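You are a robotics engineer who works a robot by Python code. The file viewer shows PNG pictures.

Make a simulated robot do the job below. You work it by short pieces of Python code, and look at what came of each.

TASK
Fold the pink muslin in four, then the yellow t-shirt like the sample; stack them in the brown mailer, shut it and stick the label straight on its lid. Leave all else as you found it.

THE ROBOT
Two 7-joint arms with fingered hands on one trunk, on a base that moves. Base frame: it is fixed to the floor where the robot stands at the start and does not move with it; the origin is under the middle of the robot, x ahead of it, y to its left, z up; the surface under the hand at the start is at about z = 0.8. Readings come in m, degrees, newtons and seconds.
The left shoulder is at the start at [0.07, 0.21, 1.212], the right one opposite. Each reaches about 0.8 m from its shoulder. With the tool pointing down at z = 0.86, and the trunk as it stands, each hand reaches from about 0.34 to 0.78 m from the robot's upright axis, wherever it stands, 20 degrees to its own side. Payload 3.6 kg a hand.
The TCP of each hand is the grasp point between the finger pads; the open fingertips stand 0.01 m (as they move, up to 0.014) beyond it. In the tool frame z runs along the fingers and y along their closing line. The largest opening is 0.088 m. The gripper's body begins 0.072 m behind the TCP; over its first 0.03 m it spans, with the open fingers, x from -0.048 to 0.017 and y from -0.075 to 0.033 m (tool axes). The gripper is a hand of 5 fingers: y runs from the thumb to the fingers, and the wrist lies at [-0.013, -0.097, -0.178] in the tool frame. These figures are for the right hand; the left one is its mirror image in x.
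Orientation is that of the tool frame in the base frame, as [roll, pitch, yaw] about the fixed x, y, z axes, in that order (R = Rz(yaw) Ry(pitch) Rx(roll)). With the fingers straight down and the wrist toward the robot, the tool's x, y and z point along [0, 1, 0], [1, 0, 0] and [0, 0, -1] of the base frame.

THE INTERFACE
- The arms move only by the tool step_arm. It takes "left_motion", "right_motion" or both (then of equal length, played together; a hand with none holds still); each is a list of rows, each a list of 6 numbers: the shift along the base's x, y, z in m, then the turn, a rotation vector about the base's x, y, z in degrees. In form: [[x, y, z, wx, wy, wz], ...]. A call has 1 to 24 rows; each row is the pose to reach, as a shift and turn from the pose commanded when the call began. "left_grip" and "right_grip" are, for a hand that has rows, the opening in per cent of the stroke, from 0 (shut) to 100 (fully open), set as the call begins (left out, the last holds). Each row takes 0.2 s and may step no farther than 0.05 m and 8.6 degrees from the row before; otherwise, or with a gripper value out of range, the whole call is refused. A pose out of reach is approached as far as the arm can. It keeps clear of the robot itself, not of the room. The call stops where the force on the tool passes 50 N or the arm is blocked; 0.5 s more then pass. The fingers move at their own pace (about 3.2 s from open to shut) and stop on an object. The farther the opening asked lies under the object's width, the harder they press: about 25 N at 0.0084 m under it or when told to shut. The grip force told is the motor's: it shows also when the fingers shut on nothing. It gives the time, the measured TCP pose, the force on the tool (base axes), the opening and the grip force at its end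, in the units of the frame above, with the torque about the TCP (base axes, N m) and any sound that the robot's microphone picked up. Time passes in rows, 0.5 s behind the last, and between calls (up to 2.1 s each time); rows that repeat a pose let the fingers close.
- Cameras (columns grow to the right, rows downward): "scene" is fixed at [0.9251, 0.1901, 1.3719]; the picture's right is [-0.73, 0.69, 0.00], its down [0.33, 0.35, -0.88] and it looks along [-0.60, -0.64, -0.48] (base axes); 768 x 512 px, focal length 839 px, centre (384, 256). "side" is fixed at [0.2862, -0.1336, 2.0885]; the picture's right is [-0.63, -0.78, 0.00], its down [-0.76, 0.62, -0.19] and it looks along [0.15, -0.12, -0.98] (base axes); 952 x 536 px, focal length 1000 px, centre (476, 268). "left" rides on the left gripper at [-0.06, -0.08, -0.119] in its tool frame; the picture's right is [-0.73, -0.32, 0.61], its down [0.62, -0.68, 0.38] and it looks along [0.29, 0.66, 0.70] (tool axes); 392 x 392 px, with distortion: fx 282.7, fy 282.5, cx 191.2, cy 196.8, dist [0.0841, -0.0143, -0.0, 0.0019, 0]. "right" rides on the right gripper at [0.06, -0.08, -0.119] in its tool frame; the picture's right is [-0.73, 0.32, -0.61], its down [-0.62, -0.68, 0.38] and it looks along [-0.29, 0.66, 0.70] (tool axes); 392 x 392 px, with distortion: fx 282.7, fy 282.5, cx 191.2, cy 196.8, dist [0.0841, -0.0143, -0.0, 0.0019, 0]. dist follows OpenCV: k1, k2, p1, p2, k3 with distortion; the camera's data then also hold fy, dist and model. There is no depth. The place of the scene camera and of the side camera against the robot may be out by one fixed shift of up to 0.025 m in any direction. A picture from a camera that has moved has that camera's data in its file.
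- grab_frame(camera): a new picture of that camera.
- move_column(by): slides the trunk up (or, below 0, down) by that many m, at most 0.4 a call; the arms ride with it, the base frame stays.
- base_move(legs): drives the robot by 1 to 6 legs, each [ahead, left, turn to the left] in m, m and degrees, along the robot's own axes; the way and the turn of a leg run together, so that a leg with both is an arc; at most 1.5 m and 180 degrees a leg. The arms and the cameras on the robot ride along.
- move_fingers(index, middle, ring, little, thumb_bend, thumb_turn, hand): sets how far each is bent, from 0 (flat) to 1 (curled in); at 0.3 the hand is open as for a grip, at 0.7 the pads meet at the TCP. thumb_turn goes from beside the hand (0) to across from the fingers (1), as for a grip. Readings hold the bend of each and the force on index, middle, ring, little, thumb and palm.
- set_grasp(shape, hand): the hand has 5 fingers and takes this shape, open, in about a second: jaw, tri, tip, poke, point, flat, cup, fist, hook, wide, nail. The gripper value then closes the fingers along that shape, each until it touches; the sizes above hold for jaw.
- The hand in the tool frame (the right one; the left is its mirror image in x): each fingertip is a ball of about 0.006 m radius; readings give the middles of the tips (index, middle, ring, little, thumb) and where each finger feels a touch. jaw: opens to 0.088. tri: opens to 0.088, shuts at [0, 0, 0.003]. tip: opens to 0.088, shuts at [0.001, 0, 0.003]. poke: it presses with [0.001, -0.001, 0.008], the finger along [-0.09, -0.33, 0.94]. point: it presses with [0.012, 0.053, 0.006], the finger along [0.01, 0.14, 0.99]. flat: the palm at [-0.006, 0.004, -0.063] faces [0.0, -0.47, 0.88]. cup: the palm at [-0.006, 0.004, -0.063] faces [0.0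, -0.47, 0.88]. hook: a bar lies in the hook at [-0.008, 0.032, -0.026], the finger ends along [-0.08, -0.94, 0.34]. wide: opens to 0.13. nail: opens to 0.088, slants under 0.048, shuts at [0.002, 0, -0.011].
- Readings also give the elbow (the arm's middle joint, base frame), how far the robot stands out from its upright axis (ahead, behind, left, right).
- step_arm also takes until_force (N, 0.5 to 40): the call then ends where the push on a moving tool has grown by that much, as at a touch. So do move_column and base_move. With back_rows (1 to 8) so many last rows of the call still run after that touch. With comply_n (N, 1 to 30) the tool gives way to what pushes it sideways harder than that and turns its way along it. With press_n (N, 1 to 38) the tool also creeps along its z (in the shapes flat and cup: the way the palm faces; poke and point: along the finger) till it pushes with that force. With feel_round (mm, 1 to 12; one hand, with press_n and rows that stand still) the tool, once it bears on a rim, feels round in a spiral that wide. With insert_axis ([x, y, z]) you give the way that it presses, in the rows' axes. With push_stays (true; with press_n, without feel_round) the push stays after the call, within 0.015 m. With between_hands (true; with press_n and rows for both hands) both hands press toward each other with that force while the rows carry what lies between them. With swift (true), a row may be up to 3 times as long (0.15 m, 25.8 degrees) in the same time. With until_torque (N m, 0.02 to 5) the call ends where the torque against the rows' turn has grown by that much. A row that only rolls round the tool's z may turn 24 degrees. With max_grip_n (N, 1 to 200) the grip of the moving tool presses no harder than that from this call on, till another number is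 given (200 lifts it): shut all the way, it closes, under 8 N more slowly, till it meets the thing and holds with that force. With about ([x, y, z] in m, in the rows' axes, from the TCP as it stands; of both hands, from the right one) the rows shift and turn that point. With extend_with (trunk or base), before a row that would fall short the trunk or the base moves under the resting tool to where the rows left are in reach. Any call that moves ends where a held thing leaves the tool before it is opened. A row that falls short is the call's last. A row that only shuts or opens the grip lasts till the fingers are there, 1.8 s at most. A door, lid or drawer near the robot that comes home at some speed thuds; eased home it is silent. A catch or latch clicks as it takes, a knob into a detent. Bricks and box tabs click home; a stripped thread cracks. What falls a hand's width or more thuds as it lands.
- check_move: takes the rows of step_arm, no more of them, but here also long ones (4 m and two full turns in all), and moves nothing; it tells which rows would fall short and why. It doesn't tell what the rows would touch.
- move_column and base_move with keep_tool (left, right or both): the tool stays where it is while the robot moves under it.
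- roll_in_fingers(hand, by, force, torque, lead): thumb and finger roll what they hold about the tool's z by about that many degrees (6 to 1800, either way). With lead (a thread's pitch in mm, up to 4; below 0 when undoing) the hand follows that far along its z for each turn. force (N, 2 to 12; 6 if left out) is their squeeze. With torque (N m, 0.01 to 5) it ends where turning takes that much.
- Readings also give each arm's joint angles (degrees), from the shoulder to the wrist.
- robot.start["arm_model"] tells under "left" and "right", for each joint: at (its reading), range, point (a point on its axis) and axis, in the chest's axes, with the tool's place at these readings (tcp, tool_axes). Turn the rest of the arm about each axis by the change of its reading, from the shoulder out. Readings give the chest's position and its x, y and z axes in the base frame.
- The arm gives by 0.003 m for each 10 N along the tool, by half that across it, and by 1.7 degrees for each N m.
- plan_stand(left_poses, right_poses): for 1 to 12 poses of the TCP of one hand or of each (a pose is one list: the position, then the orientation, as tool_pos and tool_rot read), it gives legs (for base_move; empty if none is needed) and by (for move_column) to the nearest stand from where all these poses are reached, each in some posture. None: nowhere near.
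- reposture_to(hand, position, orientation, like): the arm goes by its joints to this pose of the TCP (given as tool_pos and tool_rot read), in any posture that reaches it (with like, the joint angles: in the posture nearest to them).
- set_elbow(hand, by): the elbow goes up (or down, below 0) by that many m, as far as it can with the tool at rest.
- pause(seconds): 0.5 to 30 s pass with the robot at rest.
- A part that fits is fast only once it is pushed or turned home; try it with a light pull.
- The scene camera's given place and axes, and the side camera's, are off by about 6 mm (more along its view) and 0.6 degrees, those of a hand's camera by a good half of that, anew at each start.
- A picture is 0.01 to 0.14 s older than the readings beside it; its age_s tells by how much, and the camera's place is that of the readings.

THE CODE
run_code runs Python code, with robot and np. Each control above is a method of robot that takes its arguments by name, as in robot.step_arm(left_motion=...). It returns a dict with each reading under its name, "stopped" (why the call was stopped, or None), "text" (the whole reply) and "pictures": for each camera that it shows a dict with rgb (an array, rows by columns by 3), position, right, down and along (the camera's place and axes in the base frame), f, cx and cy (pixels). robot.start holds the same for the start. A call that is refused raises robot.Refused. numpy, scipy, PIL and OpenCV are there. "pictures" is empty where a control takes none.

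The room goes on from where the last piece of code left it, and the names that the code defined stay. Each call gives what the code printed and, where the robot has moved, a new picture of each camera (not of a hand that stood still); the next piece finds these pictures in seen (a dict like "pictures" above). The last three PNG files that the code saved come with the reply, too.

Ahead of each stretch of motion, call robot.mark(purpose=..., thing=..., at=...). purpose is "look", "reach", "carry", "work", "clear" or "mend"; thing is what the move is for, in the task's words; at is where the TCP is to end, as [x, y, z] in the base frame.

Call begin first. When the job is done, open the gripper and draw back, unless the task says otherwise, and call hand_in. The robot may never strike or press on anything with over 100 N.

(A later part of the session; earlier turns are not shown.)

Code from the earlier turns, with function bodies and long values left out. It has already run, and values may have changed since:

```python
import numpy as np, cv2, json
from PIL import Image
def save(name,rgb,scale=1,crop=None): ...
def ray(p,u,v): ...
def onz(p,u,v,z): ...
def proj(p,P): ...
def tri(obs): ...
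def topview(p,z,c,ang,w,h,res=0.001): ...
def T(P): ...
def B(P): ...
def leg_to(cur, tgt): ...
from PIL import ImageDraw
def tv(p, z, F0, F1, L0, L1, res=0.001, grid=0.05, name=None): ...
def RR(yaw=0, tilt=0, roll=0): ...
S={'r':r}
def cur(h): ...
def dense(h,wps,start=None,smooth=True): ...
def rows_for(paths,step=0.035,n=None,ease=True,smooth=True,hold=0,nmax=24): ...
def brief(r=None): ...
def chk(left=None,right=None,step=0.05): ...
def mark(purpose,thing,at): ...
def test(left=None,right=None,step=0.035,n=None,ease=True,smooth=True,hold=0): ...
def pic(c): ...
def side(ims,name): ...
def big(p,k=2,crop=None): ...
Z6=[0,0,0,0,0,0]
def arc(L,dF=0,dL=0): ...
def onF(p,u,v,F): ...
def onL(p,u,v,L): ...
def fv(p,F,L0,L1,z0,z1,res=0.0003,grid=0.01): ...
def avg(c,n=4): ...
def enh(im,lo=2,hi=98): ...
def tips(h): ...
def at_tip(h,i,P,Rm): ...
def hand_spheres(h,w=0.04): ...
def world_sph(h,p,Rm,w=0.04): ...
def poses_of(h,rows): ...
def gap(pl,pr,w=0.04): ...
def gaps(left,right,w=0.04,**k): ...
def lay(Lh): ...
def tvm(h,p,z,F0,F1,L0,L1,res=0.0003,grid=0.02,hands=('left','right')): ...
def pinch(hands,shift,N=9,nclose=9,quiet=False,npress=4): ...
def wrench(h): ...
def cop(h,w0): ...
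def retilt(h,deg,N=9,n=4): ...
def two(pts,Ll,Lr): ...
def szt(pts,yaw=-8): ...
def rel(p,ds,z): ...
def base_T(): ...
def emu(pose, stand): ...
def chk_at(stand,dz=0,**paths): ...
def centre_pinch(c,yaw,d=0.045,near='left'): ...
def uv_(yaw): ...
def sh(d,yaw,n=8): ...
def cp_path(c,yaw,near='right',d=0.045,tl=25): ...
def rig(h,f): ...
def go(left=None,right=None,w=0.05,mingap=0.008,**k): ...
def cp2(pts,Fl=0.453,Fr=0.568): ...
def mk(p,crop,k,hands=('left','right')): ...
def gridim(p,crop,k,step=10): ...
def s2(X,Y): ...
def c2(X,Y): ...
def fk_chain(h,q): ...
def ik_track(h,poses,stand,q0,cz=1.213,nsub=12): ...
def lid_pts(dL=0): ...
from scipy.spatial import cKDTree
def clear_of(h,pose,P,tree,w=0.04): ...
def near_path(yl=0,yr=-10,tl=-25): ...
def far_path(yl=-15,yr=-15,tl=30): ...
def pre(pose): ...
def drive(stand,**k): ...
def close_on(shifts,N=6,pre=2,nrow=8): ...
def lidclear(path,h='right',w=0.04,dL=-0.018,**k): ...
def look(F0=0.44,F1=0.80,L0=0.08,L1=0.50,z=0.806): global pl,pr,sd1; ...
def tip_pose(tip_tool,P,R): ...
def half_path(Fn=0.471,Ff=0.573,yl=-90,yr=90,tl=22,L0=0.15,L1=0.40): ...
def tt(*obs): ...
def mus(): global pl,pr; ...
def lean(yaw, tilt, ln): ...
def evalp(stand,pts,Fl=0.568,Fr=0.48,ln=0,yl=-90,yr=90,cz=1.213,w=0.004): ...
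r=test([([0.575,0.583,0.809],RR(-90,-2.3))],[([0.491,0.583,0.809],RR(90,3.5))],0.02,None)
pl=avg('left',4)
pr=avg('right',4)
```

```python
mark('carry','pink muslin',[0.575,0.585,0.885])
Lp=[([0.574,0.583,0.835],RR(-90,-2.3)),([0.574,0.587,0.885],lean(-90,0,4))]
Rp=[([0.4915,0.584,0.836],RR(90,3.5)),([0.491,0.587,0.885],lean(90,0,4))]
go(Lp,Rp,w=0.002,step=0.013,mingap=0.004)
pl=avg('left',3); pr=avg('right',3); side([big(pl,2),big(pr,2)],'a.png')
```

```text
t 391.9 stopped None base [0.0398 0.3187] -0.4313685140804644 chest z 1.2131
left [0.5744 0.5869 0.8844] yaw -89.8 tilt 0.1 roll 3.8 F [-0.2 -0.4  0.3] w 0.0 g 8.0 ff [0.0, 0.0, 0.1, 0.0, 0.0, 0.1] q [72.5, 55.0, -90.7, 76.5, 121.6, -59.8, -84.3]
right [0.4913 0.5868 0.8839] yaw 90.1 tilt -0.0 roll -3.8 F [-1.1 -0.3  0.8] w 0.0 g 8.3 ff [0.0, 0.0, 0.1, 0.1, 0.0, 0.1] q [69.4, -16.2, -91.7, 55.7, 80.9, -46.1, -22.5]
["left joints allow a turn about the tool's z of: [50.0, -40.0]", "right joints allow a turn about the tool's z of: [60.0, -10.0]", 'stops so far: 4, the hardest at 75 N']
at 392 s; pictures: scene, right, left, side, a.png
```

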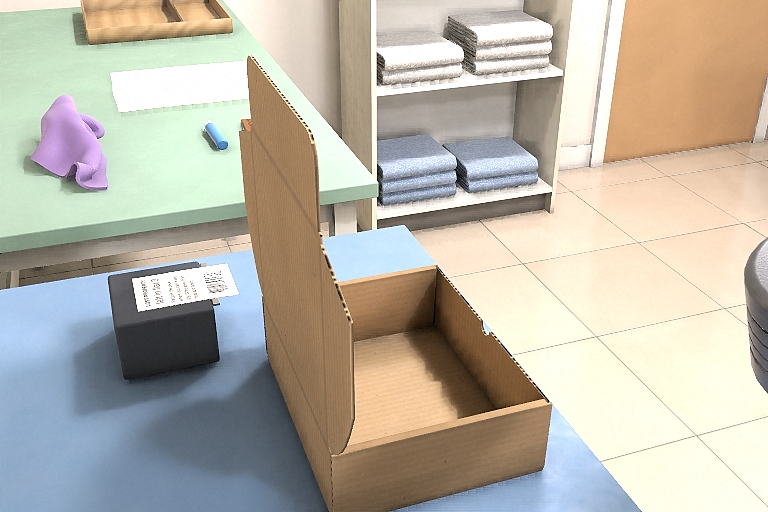

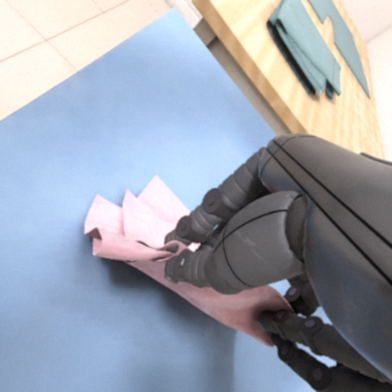

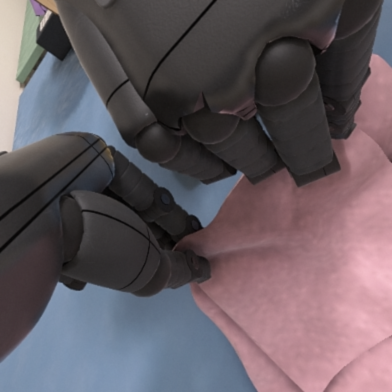

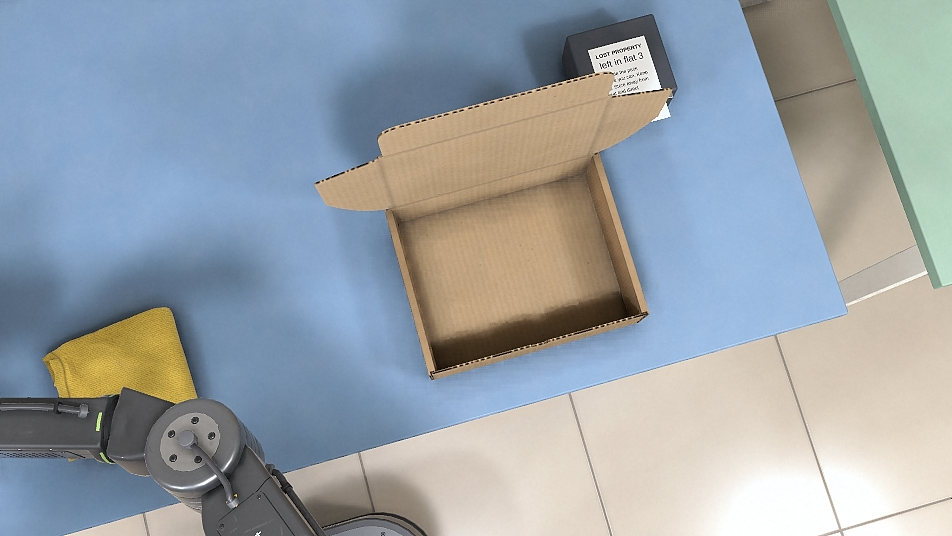

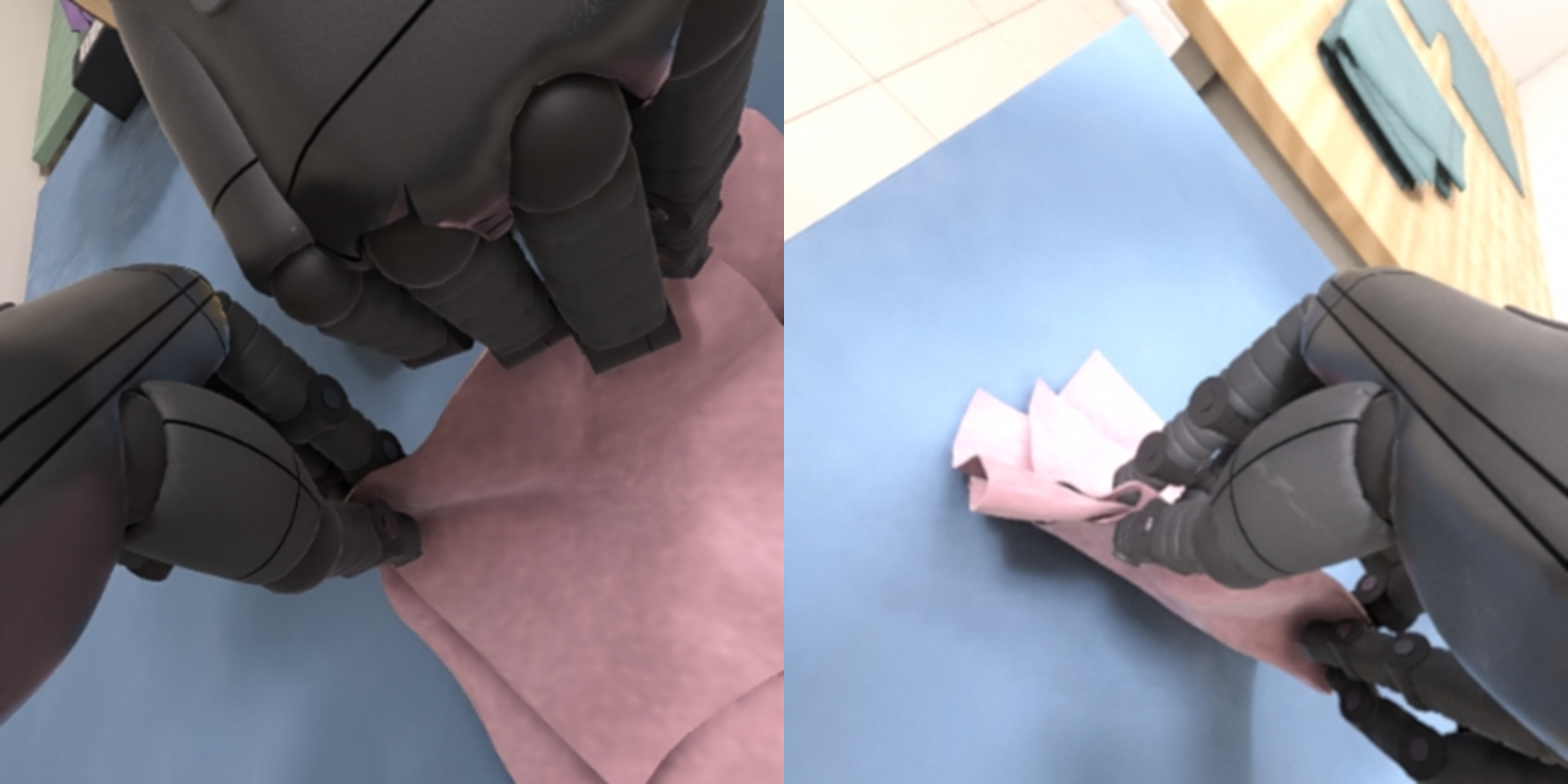

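```python
mus_pts=[(0.10,1.0,0),(0.0,0.985,0),(-0.06,0.95,0),(-0.13,0.89,-5),(-0.18,0.82,-10)]
sh_pts=[(0.0,1.08,0),(-0.15,1.06,0),(-0.225,1.0,0),(-0.18,0.95,5),(-0.12,0.89,10),(-0.09,0.84,15)]
pk_pts=[(0.29,0.86,-8),(0.30,0.81,-8),(0.335,0.815,-8),(0.33,1.0,0)]
for st in [(0.085,0.05,0),(0.085,0.02,0),(0.085,0.0,0)]:
    print('==',st)
    for nm,pts,ln in (('mus',mus_pts,12),('lay',sh_pts,12),('pick',pk_pts,0)):
        o,g,Lp,Rp=evalp(st,pts,ln=ln,Fl=0.570,Fr=0.484)
        print(nm,o,g); print('   ',chk_at(st,left=Lp,right=Rp))
```

```text
== (0.085, 0.05, 0)
mus [('left', np.float64(0.0), array([0.024, 0.043]), array([  67.,  -20., -101.,   45.,   76.,  -44.,  -24.])), ('right', np.float64(0.0), array([0.006, 0.047]), array([  60.,   71., -100.,  104.,  132.,  -31., -103.]))] 0.016
    ['every row is in reach']
lay [('left', np.float64(0.0), array([0.015, 0.035]), array([ 65.,  13., -97.,  78.,  89., -23., -42.])), ('right', np.float64(0.0), array([0.028, 0.102]), array([  72.,   54., -105.,  121.,   58.,  -46.,  -16.]))] 0.016
    ['every row is in reach']
pick [('left', np.float64(0.0), array([0.203, 0.261]), array([ 79.,  66., -82.,  93., 120., -73., -69.])), ('right', np.float64(0.0), array([0.12 , 0.086]), array([ 85., -14., -91.,  72.,  88., -52.,  -5.]))] 0.021
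    ['every row is in reach']
== (0.085, 0.02, 0)
mus [('left', np.float64(0.0), array([0.024, 0.043]), array([  69.,  -12., -101.,   56.,   73.,  -44.,  -19.])), ('right', np.float64(0.0), array([0.006, 0.047]), array([  61.,   68., -101.,  107.,  125.,  -28.,  -96.]))] 0.016
    ['every row is in reach']
lay [('left', np.float64(0.0), array([0.015, 0.035]), array([ 64.,  18., -97.,  82.,  91., -23., -45.])), ('right', np.float64(0.0), array([0.028, 0.102]), array([  71.,   48., -105.,  120.,   56.,  -49.,  -11.]))] 0.016
    ['every row is in reach']
pick [('left', np.float64(0.0), array([0.203, 0.261]), array([ 79.,  68., -81.,  89., 121., -76., -74.])), ('right', np.float64(0.023), array([0.12 , 0.086]), array([ 80., -21., -86.,  63.,  84., -56.,  -9.]))] 0.021
    ["right hand would fall short: row 3 (row 3: the arm would meet the robot's body; short by 0.012 m and 0.0 degrees; another posture of the arm reaches the last pose; with extend_with the robot looks for a place from which the rows a"]
== (0.085, 0.0, 0)
mus [('left', np.float64(0.0), array([0.024, 0.043]), array([  69.,   -8., -101.,   62.,   71.,  -44.,  -17.])), ('right', np.float64(0.0), array([0.006, 0.047]), array([  62.,   66., -102.,  108.,  121.,  -25.,  -90.]))] 0.016
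    ['every row is in reach']
lay [('left', np.float64(0.0), array([0.015, 0.035]), array([ 64.,  21., -96.,  85.,  93., -23., -47.])), ('right', np.float64(0.0), array([0.028, 0.102]), array([  71.,   45., -104.,  119.,   55.,  -50.,   -8.]))] 0.016
    ['every row is in reach']
pick [('left', np.float64(0.0), array([0.203, 0.261]), array([ 79.,  69., -81.,  86., 122., -78., -77.])), ('right', np.float64(0.085), array([0.12 , 0.073]), array([ 83., -21., -89.,  56.,  90., -53., -11.]))] 0.021
    ["right hand would fall short: row 3, 4 (row 3: the arm would meet the robot's body; short by 0.032 m and 0.0 degrees; no clear posture reaches the last pose from here; it does with the base 0.071 m ahead and 0.071 to the left; it d"]
at 392 s; pictures: scene, side
```

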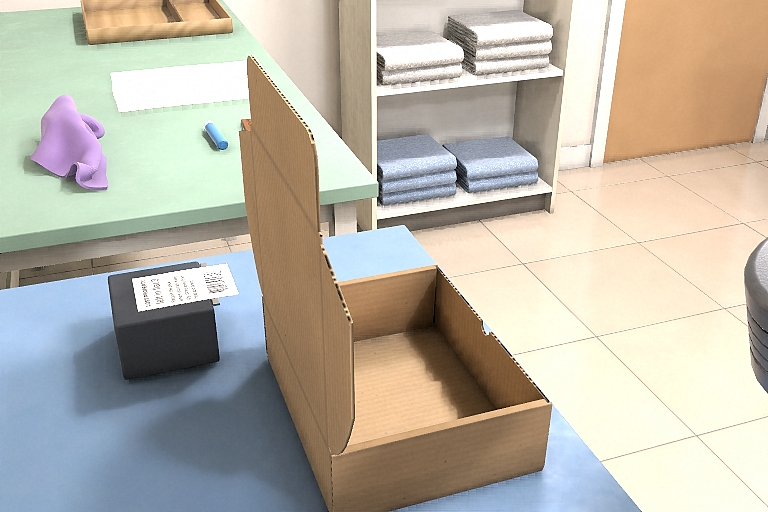

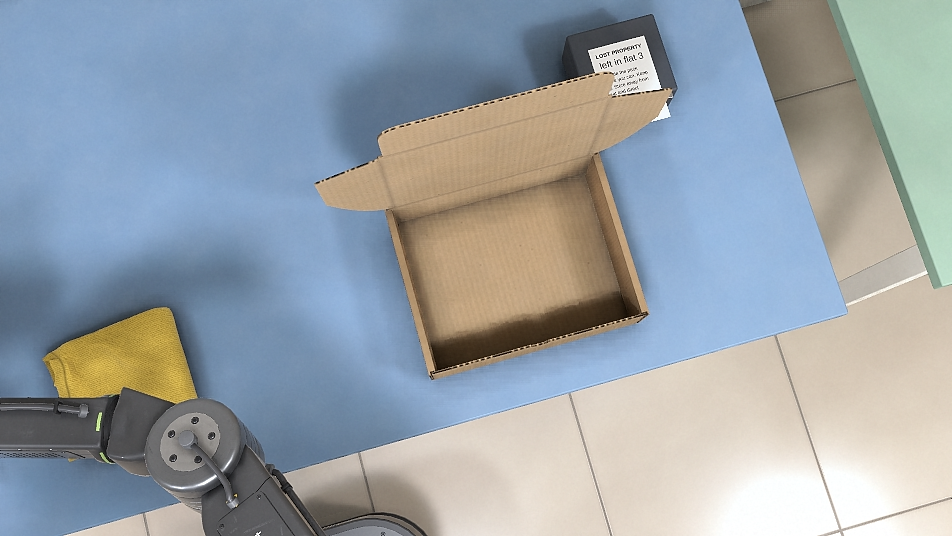

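```python
mark('carry','pink muslin',[0.57,0.14,1.0])
pts=[(0.0,0.585,0.935,8),(-0.018,0.545,0.985,11),(-0.048,0.41,1.0,12)]
Lp=[([0.574+dF,L,z],lean(-90,0,ln)) for dF,L,z,ln in pts]; Rp=[([0.491+dF,L,z],lean(90,0,ln)) for dF,L,z,ln in pts]
go(Lp,Rp,w=0.002,step=0.02,mingap=0.004)
if not S['r']['stopped']:
    drive((0.085,0.05,0))
pl=avg('left',3); pr=avg('right',3); side([big(pl,2),big(pr,2)],'a.png')
```

```text
t 395.7 stopped None base [0.0398 0.3187] -0.4313685140804644 chest z 1.2141
left [0.5256 0.4101 0.9999] yaw -90.3 tilt 0.0 roll 12.2 F [-0.5  0.2  1.5] w 0.0 g 7.8 ff [0.1, 0.0, 0.0, 0.0, 0.0, 0.0] q [88.3, 50.4, -94.5, 111.0, 98.2, -47.6, -38.4]
right [0.443  0.4098 1.0007] yaw 89.9 tilt 0.1 roll -12.2 F [-0.6  0.3  0.1] w 0.0 g 8.7 ff [0.1, 0.1, 0.0, 0.0, 0.1, 0.0] q [82.8, 21.9, -89.6, 115.9, 68.0, -54.7, 4.4]
["left joints allow a turn about the tool's z of: [140.0, -80.0]", "right joints allow a turn about the tool's z of: [110.0, -80.0]", 'stops so far: 4, the hardest at 75 N']
[ 0.046 -0.269  0.431]
t 398.2 stopped None base [0.0908 0.0484] 0.46863148591953774 chest z 1.2141
left [0.5715 0.1472 1.    ] yaw -89.8 tilt -0.1 roll 12.2 F [-0.2 -0.6  1.4] w 0.0 g 8.1 ff [0.0, 0.0, 0.1, 0.0, 0.0, 0.0] q [88.3, 50.4, -94.5, 110.9, 98.4, -47.7, -38.5]
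right [0.4879 0.1457 1.0003] yaw 90.5 tilt 0.1 roll -12.1 F [-1.3 -0.   0.9] w 0.0 g 8.6 ff [0.1, 0.1, 0.0, 0.1, 0.0, 0.1] q [82.7, 21.9, -89.6, 116.0, 67.9, -54.7, 4.5]
['stops so far: 4, the hardest at 75 N']
at 399 s; pictures: scene, right, left, side, a.png
```

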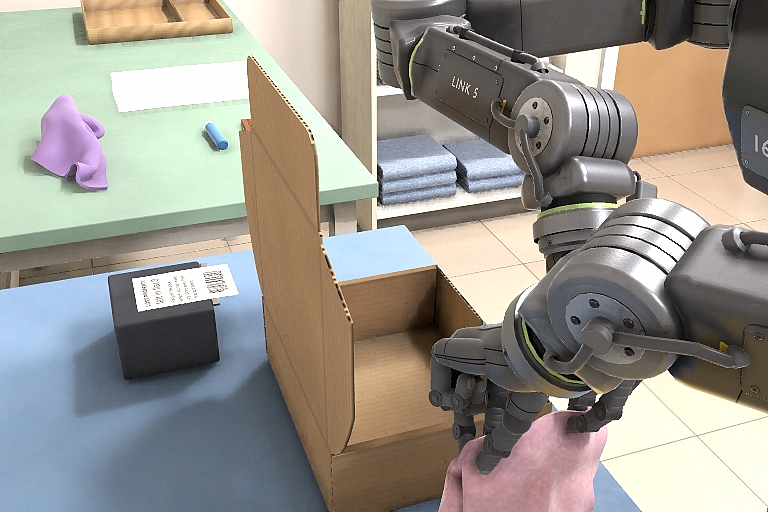

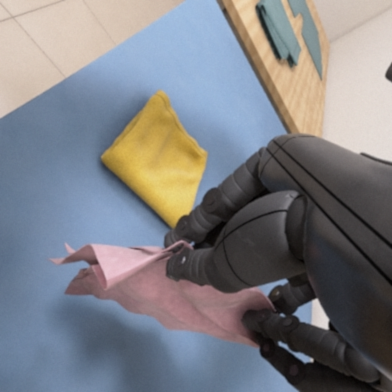

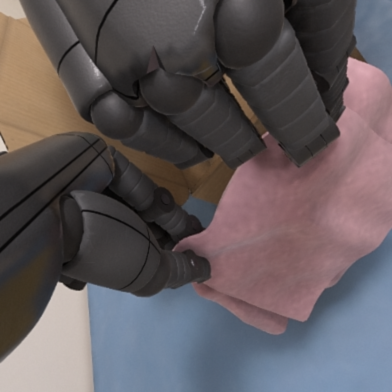

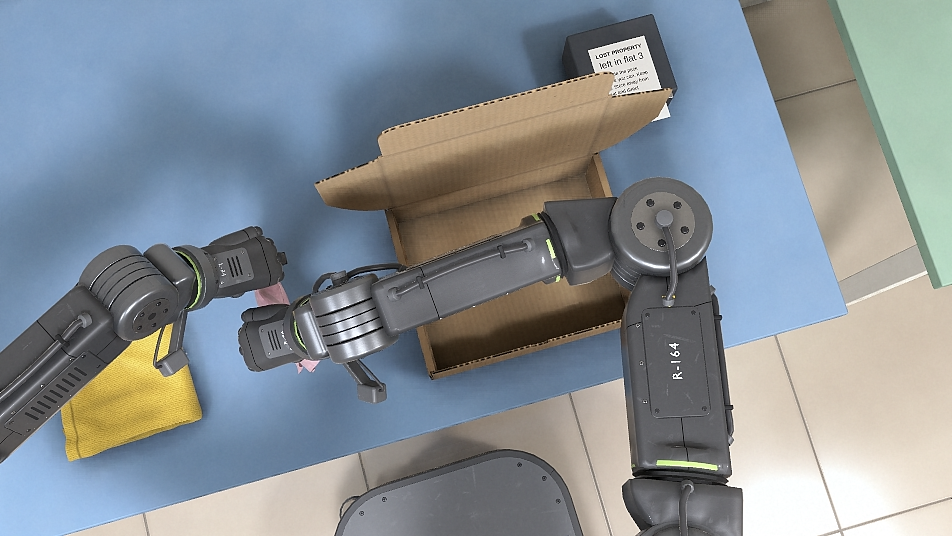

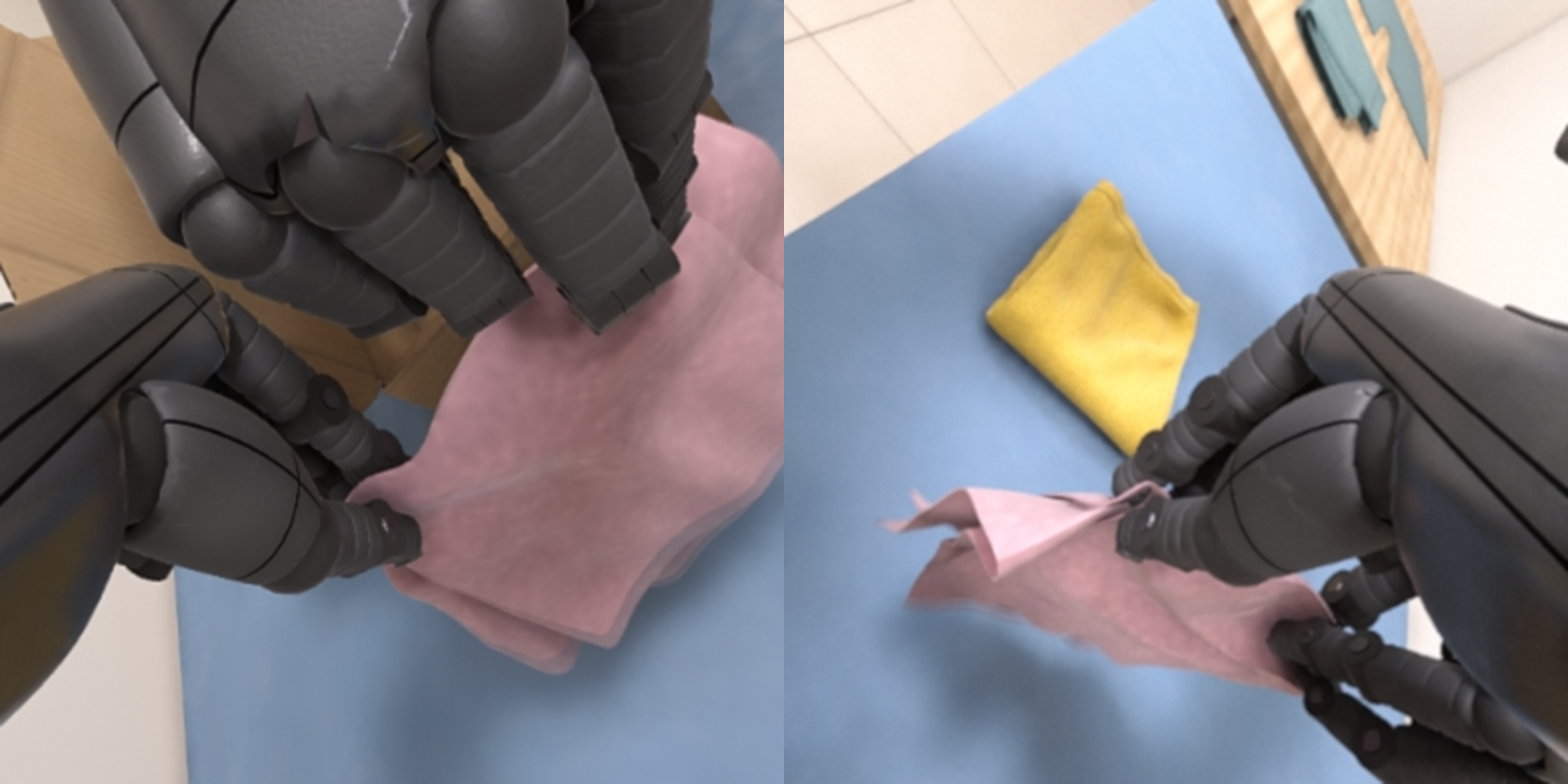

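```python
sc1=avg('scene',3); sd1=avg('side',3); pr=avg('right',3); pl=avg('left',3)
def marks(p,crop,k,pts,r=4):
    im=big(p,k,crop); d=ImageDraw.Draw(im)
    for P in pts:
        u,v=np.ravel(proj(p,B(np.array(P,float))))[:2]; X=(u+0.5-crop[0])*k; Y=(v+0.5-crop[1])*k
        d.ellipse([X-r,Y-r,X+r,Y+r],outline=(0,255,0),width=2)
    return im
cams=[T(pl['position']),T(pr['position'])]
pts=list(tips('left'))+list(tips('right'))+cams
marks(sc1,(400,320,680,512),5,pts).save('a.png')
marks(sd1,(140,210,420,420),5,pts).save('b.png')
side([tvm('right',pr,0.812,0.42,0.64,0.27,0.51,res=0.0004),tv(sd1,0.812,0.42,0.64,0.27,0.51,0.0004,grid=0.02,name='x.png') or Image.open('x.png')],'c.png')
print(cams)
```

```text
[array([0.4878, 0.2286, 1.1046]), array([0.4053, 0.0663, 1.1059])]
at 400 s; pictures: b.png, x.png, c.png
```

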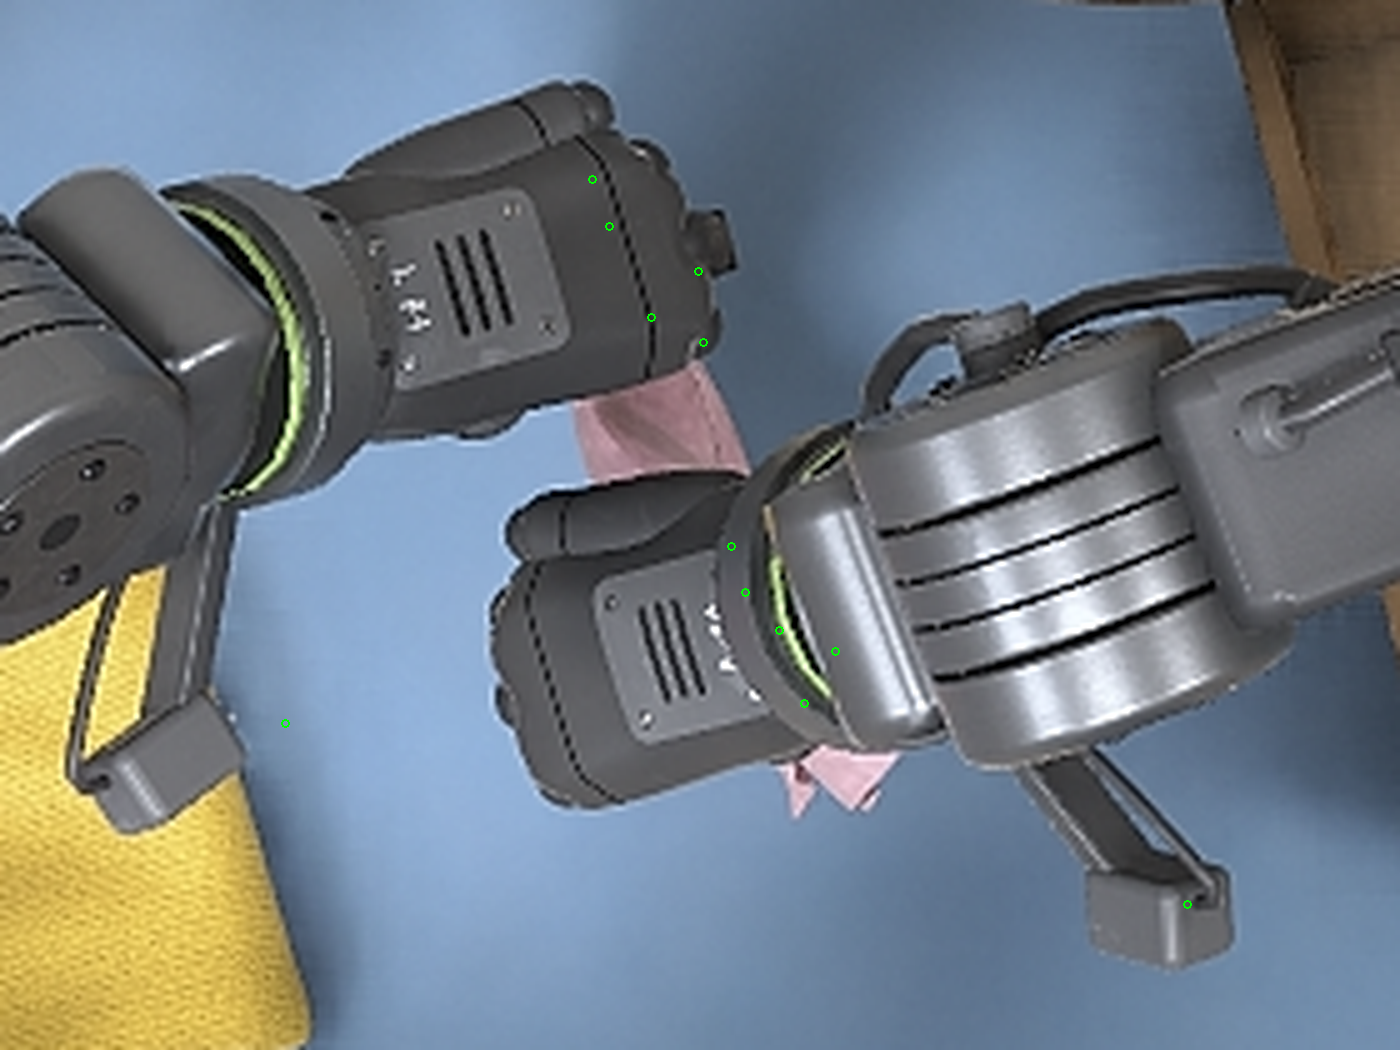

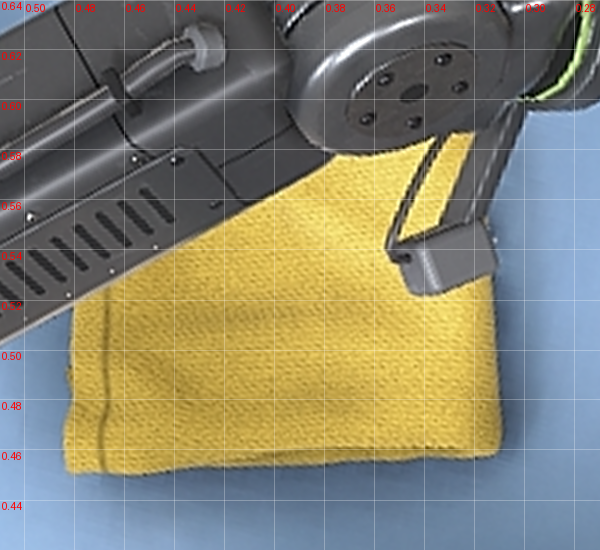

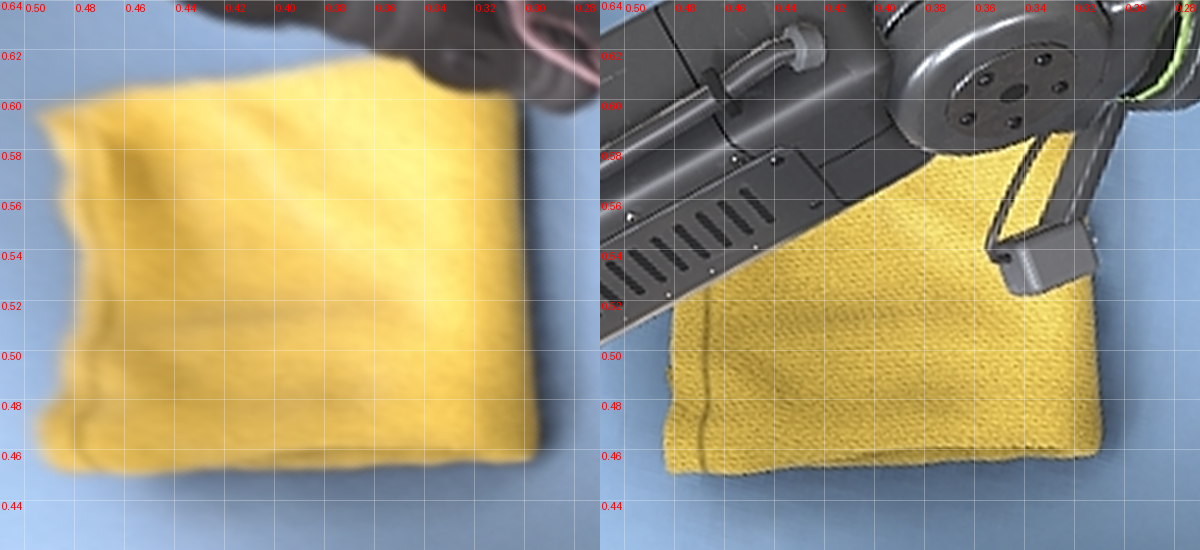

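```python
marks(sc1,(400,320,680,512),5,pts).save('a2.png')
side([gridim(pl,(150,150,392,392),3),gridim(pr,(30,190,300,392),3)],'b2.png')
```

```text
at 400 s; pictures: a2.png, b2.png
```

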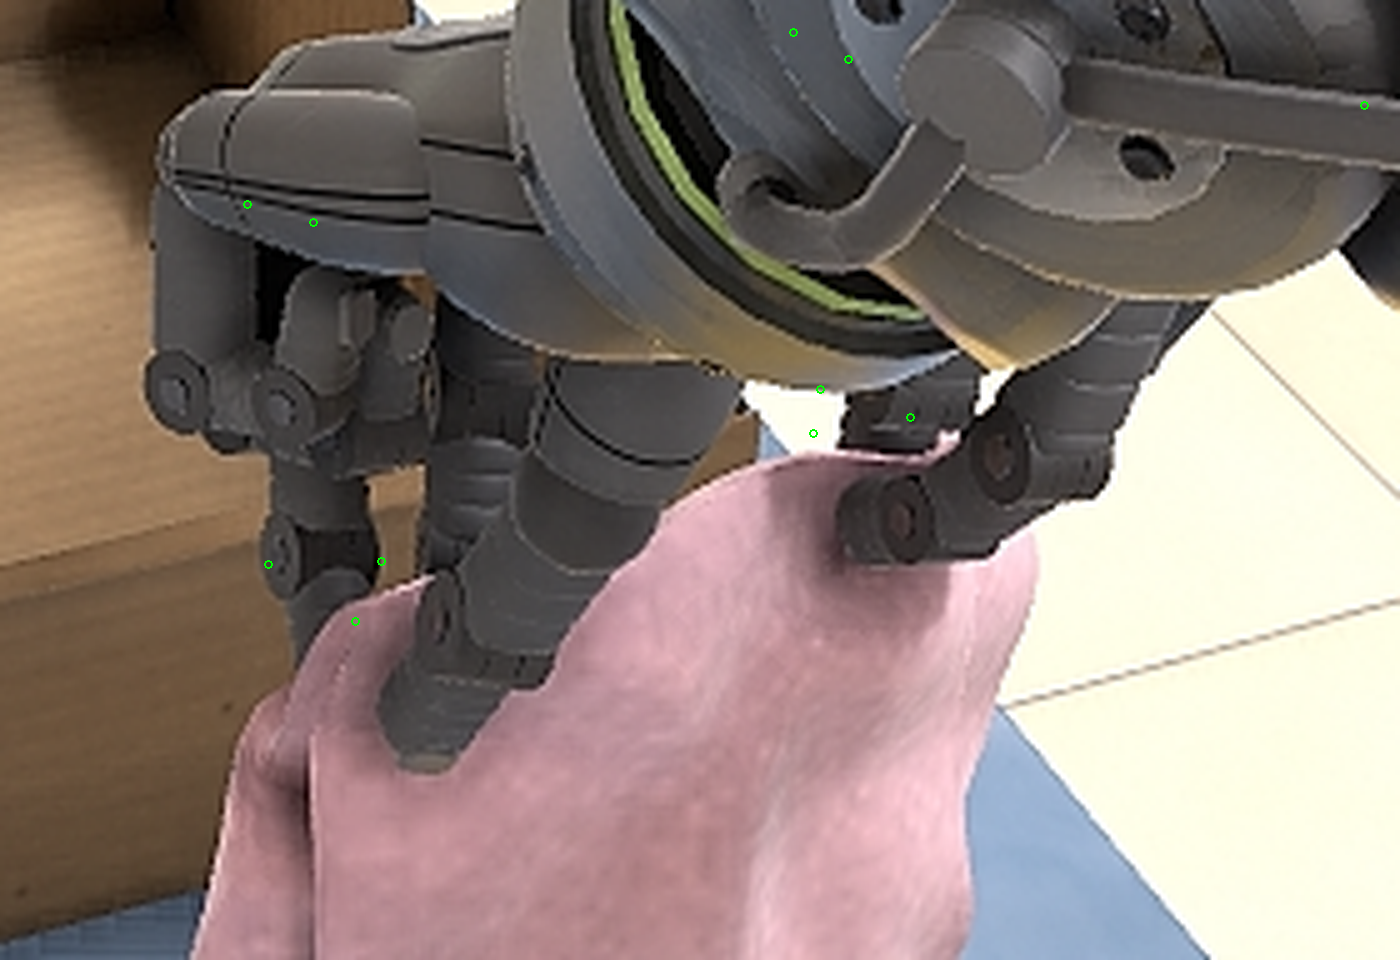

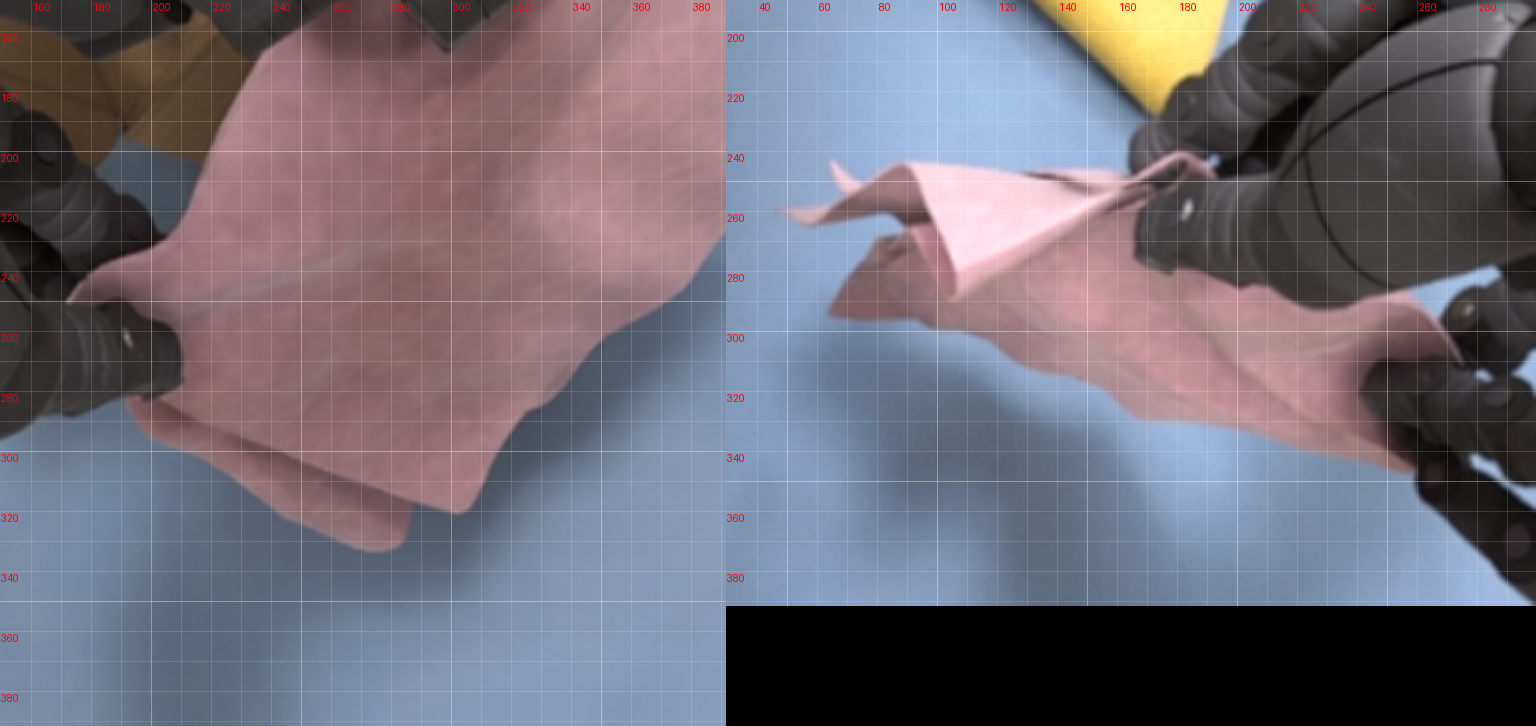

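```python
print('bottom corner',[np.round(T(onz(pl,190.5,194,z)),4) for z in (0.801,0.805)])
print('top corner',[np.round(T(onz(pl,181,170,z)),4) for z in (0.881,0.889)])
print('bottom edge',[np.round(T(onz(pl,215,204,z)),4) for z in (0.801,)])
for L in (0.14,0.147,0.155):
    print(L,'hang',[np.round(T(onL(pl,u,v,L)),3) for u,v in [(278,333),(304,321),(350,263),(390,228)]],[np.round(T(onL(pr,u,v,L)),3) for u,v in [(63,295),(47,259),(64,242),(106,288)]])
enh(gridim(pl,(120,120,250,230),9)).save('a.png')
```

```text
bottom corner [array([ 0.6998, -0.0994,  0.801 ]), array([ 0.697 , -0.0951,  0.805 ])]
top corner [array([ 0.6413, -0.0595,  0.881 ]), array([ 0.6358, -0.0492,  0.889 ])]
bottom edge [array([ 0.6657, -0.0415,  0.801 ])]
0.14 hang [array([0.591, 0.408, 0.749]), array([0.563, 0.396, 0.73 ]), array([0.46 , 0.351, 0.811]), array([0.417, 0.333, 0.827])] [array([0.413, 0.331, 0.839]), array([0.372, 0.313, 0.886]), array([0.363, 0.309, 0.927]), array([0.409, 0.329, 0.911])]
0.147 hang [array([0.573, 0.408, 0.778]), array([0.547, 0.396, 0.759]), array([0.452, 0.356, 0.834]), array([0.413, 0.338, 0.849])] [array([0.419, 0.341, 0.813]), array([0.374, 0.322, 0.865]), array([0.364, 0.317, 0.91 ]), array([0.415, 0.339, 0.893])]
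0.155 hang [array([0.552, 0.407, 0.81 ]), array([0.528, 0.397, 0.793]), array([0.443, 0.36 , 0.86 ]), array([0.407, 0.345, 0.874])] [array([0.426, 0.353, 0.784]), array([0.377, 0.332, 0.841]), array([0.366, 0.327, 0.891]), array([0.422, 0.351, 0.871])]
at 400 s; pictures: a.png
```

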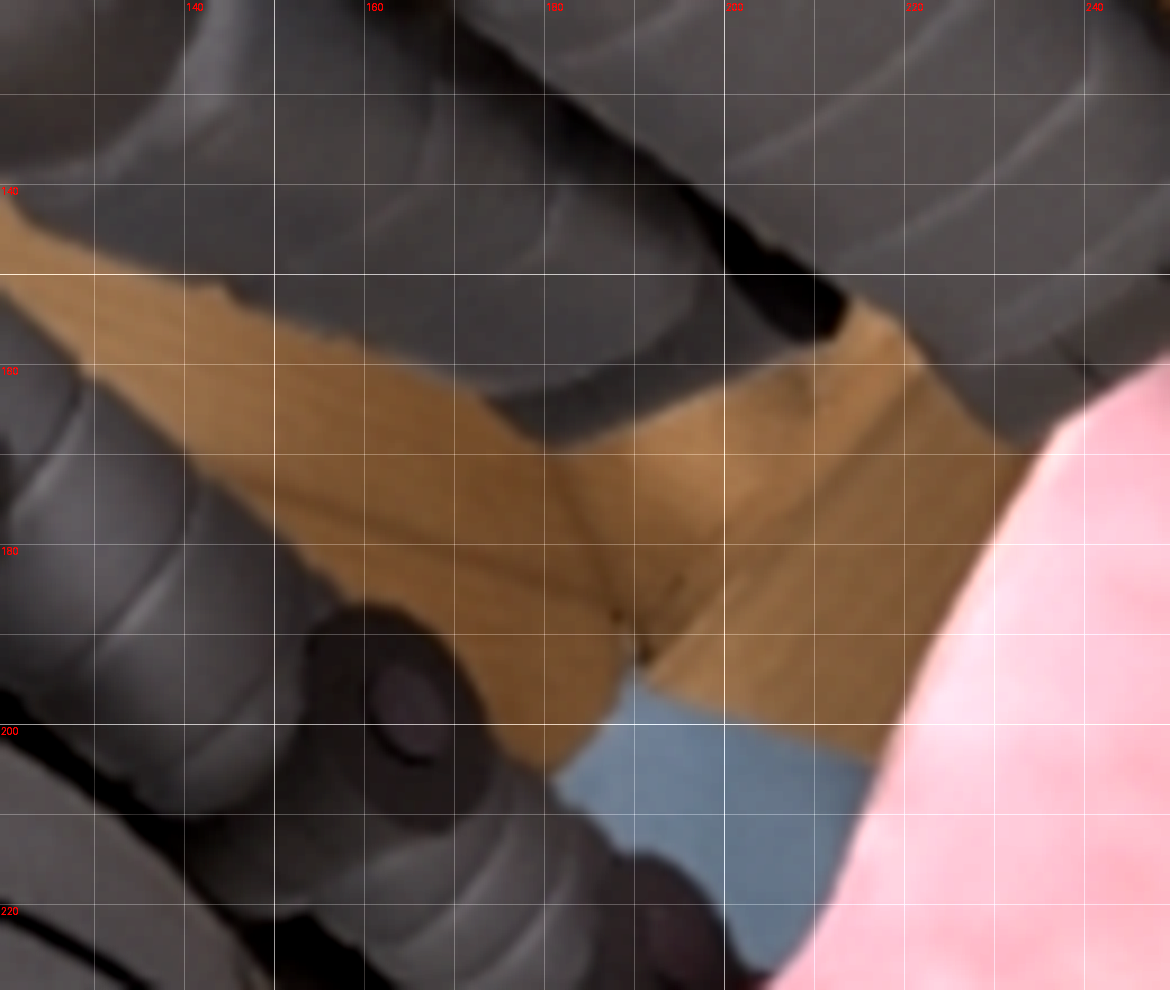

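```python
print('top corner',[np.round(T(onz(pl,191,195,z)),4) for z in (0.881,0.885,0.889)])
print('outer rim pt',[np.round(T(onz(pl,222,161,z)),4) for z in (0.881,0.885,0.889)])
for L in (0.14,0.147,0.155):
    print(L,'hang',[np.round(onL(pl,u,v,L),3) for u,v in [(278,333),(304,321),(350,263),(390,228)]],[np.round(onL(pr,u,v,L),3) for u,v in [(63,295),(47,259),(64,242),(106,288)]])
print(np.round(T(tri([(pl,278,333),(pr,258,347)])[0]),3))
```

```text
top corner [array([ 0.6439, -0.011 ,  0.881 ]), array([ 0.6411, -0.0067,  0.885 ]), array([ 0.6383, -0.0024,  0.889 ])]
outer rim pt [array([ 0.5828, -0.008 ,  0.881 ]), array([ 0.5811, -0.0037,  0.885 ]), array([0.5794, 0.0005, 0.889 ])]
0.14 hang [array([0.704, 0.14 , 0.749]), array([0.674, 0.14 , 0.73 ]), array([0.562, 0.14 , 0.811]), array([0.515, 0.14 , 0.827])] [array([0.51 , 0.14 , 0.839]), array([0.465, 0.14 , 0.886]), array([0.455, 0.14 , 0.927]), array([0.506, 0.14 , 0.911])]
0.147 hang [array([0.687, 0.147, 0.778]), array([0.659, 0.147, 0.759]), array([0.556, 0.147, 0.834]), array([0.513, 0.147, 0.849])] [array([0.52 , 0.147, 0.813]), array([0.471, 0.147, 0.865]), array([0.46 , 0.147, 0.91 ]), array([0.515, 0.147, 0.893])]
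0.155 hang [array([0.668, 0.155, 0.81 ]), array([0.642, 0.155, 0.793]), array([0.55 , 0.155, 0.86 ]), array([0.511, 0.155, 0.874])] [array([0.531, 0.155, 0.784]), array([0.478, 0.155, 0.841]), array([0.466, 0.155, 0.891]), array([0.526, 0.155, 0.871])]
[0.6   0.172 0.96 ]
at 400 s; pictures: none, as the robot has not moved
```

```python
def shifted(p,dF=0.003,dL=-0.017,dz=0):
    q=dict(p); q['position']=list(np.array(p['position'])+B(np.array([dF,dL,dz]))); return q
sd1=avg('side',3); pr=avg('right',3); pl=avg('left',3); sc1=avg('scene',3)
sds=shifted(sd1)
side([enh(gridim(sd1,(280,340,340,390),12,step=5)),enh(gridim(pr,(30,220,130,310),7))],'a.png')
print(tt((sds,299,373),(pr,47,259)),tt((sds,313,372),(pr,106,288)),tt((sds,319,361),(pr,106,288)),tt((sds,296,363),(pr,64,242)))
```

```text
(array([0.4814, 0.1598, 0.8272]), array([0., 0.])) (array([0.4604, 0.1148, 0.9926]), array([0.0066, 0.0066])) (array([0.468 , 0.1122, 0.9844]), array([0., 0.])) (array([0.4796, 0.1582, 0.8726]), array([0.0098, 0.0098]))
at 400 s; pictures: a.png
```

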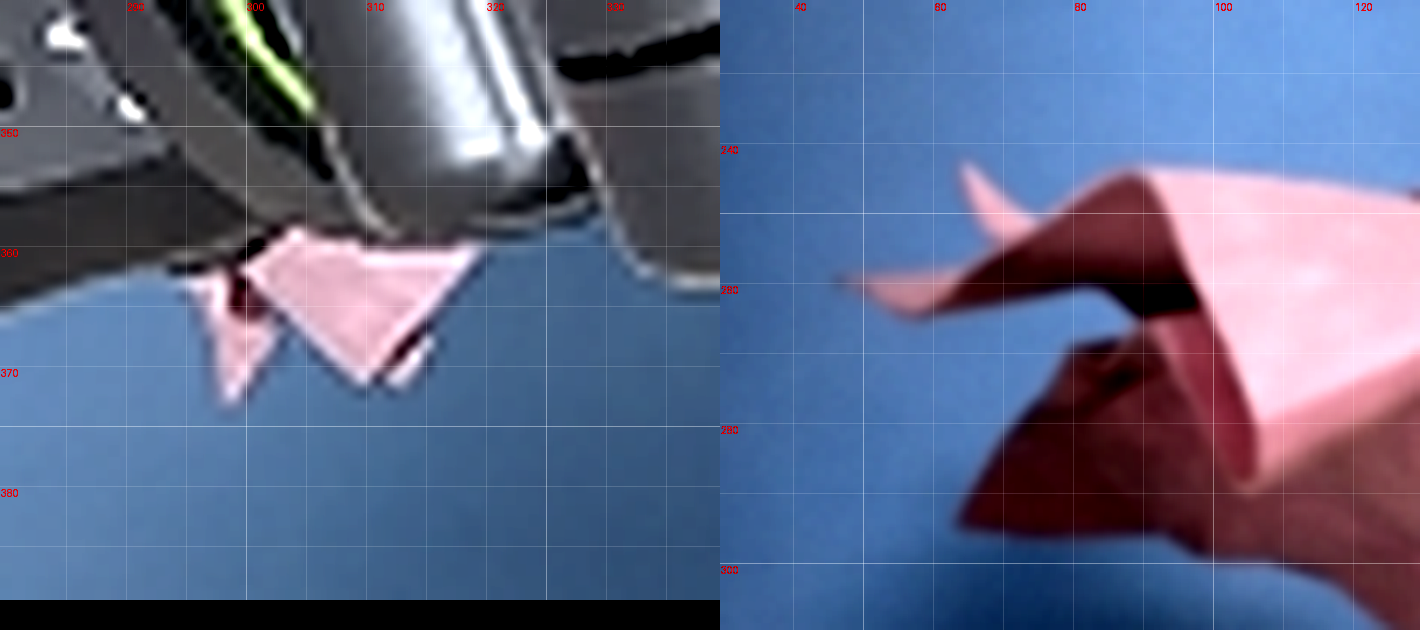

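```python
def lid_pts2(dL,dF): return lid_pts(dL)+[dF,0,-0.002]
trb=cKDTree(lid_pts2(-0.02,0.004))
def clr(path,h,w=0.004,**k):
    rows=rows_for({h:path},**k); ps=poses_of(h,rows[h+'_motion']); o=ik_track(h,ps,base_T(),S['r'][h+'_joint angles'],cz=S['r']['chest position'][2])
    return np.array([clear_of(h,p,x[1],trb,w) for p,x in zip(ps,o)]).T
pts=[(0.06,0.968,0.006),(-0.025,0.928,0.006),(-0.08,0.888,0.004),(-0.12,0.848,0.002),(-0.15,0.826,0),(-0.17,0.820,0)]
LpM=[([0.561,L,z-dz],lean(-90,0,8)) for L,z,dz in pts]; RpM=[([0.477,L,z+dz],lean(90,0,8)) for L,z,dz in pts]
print(clr(LpM,'left',step=0.025)); print(clr(RpM,'right',step=0.025)); print(gaps(LpM,RpM,w=0.002,step=0.025))
r=test(LpM,RpM,0.025,None); print(r[1],r[2])
```

```text
[[0.065 0.056 0.046 0.038 0.036 0.036 0.036 0.036 0.029 0.024 0.032 0.032
  0.032 0.032 0.032 0.032 0.032 0.032]
 [0.186 0.175 0.159 0.139 0.118 0.098 0.08  0.066 0.054 0.047 0.043 0.042
  0.042 0.042 0.042 0.042 0.042 0.042]]
[[0.127 0.124 0.121 0.116 0.096 0.077 0.062 0.049 0.038 0.033 0.038 0.034
  0.031 0.027 0.021 0.019 0.019 0.019]
 [0.121 0.125 0.129 0.129 0.127 0.126 0.126 0.126 0.126 0.126 0.126 0.126
  0.118 0.1   0.084 0.071 0.066 0.064]]
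[0.014, 0.014, 0.014, 0.014, 0.014, 0.014, 0.014, 0.014, 0.014, 0.014, 0.014, 0.014, 0.014, 0.015, 0.015, 0.016, 0.016, 0.016, 0.016]
True ['every row is in reach']
at 400 s; pictures: scene, side
```

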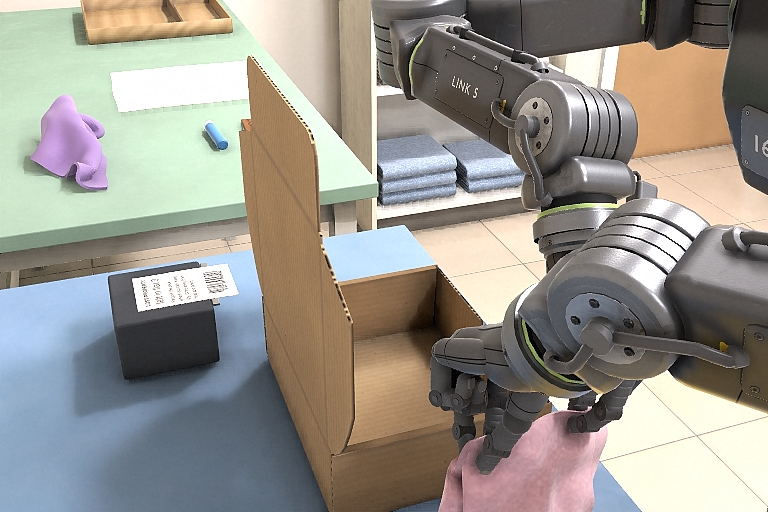

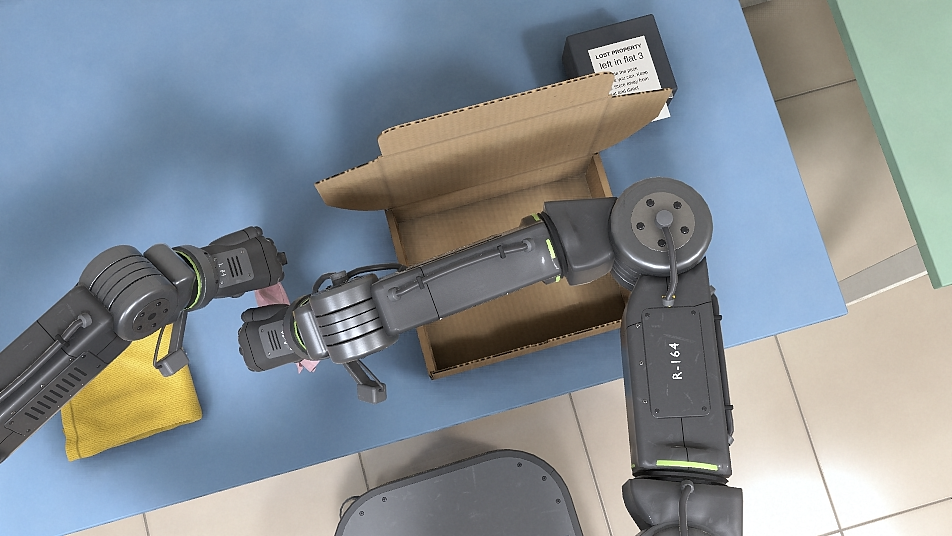

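```python
mark('carry','pink muslin',LpM[-1][0])
go(LpM[:3],RpM[:3],w=0.002,step=0.02,mingap=0.004)
pl=avg('left',2); pr=avg('right',2); side([big(pl,2),big(pr,2)],'a.png')
```

```text
t 404.0 stopped None base [0.0908 0.0484] 0.46863148591953774 chest z 1.2148
left [ 0.5607 -0.0791  0.8841] yaw -89.7 tilt 0.2 roll 8.1 F [ 0.1 -1.2  1.3] w 0.0 g 8.2 ff [0.1, 0.0, 0.1, 0.0, 0.0, 0.0] q [77.0, 9.6, -101.2, 84.5, 79.9, -37.8, -16.2]
right [ 0.4765 -0.0808  0.8923] yaw 90.1 tilt 0.1 roll -8.1 F [-0.9  0.4  0.6] w 0.0 g 8.1 ff [0.0, 0.2, 0.0, 0.0, 0.0, 0.0] q [70.9, 62.7, -97.4, 123.6, 83.0, -39.0, -36.5]
["left joints allow a turn about the tool's z of: [70.0, -80.0]", "right joints allow a turn about the tool's z of: [80.0, -80.0]", 'stops so far: 4, the hardest at 75 N']
at 404 s; pictures: scene, right, left, side, a.png
```

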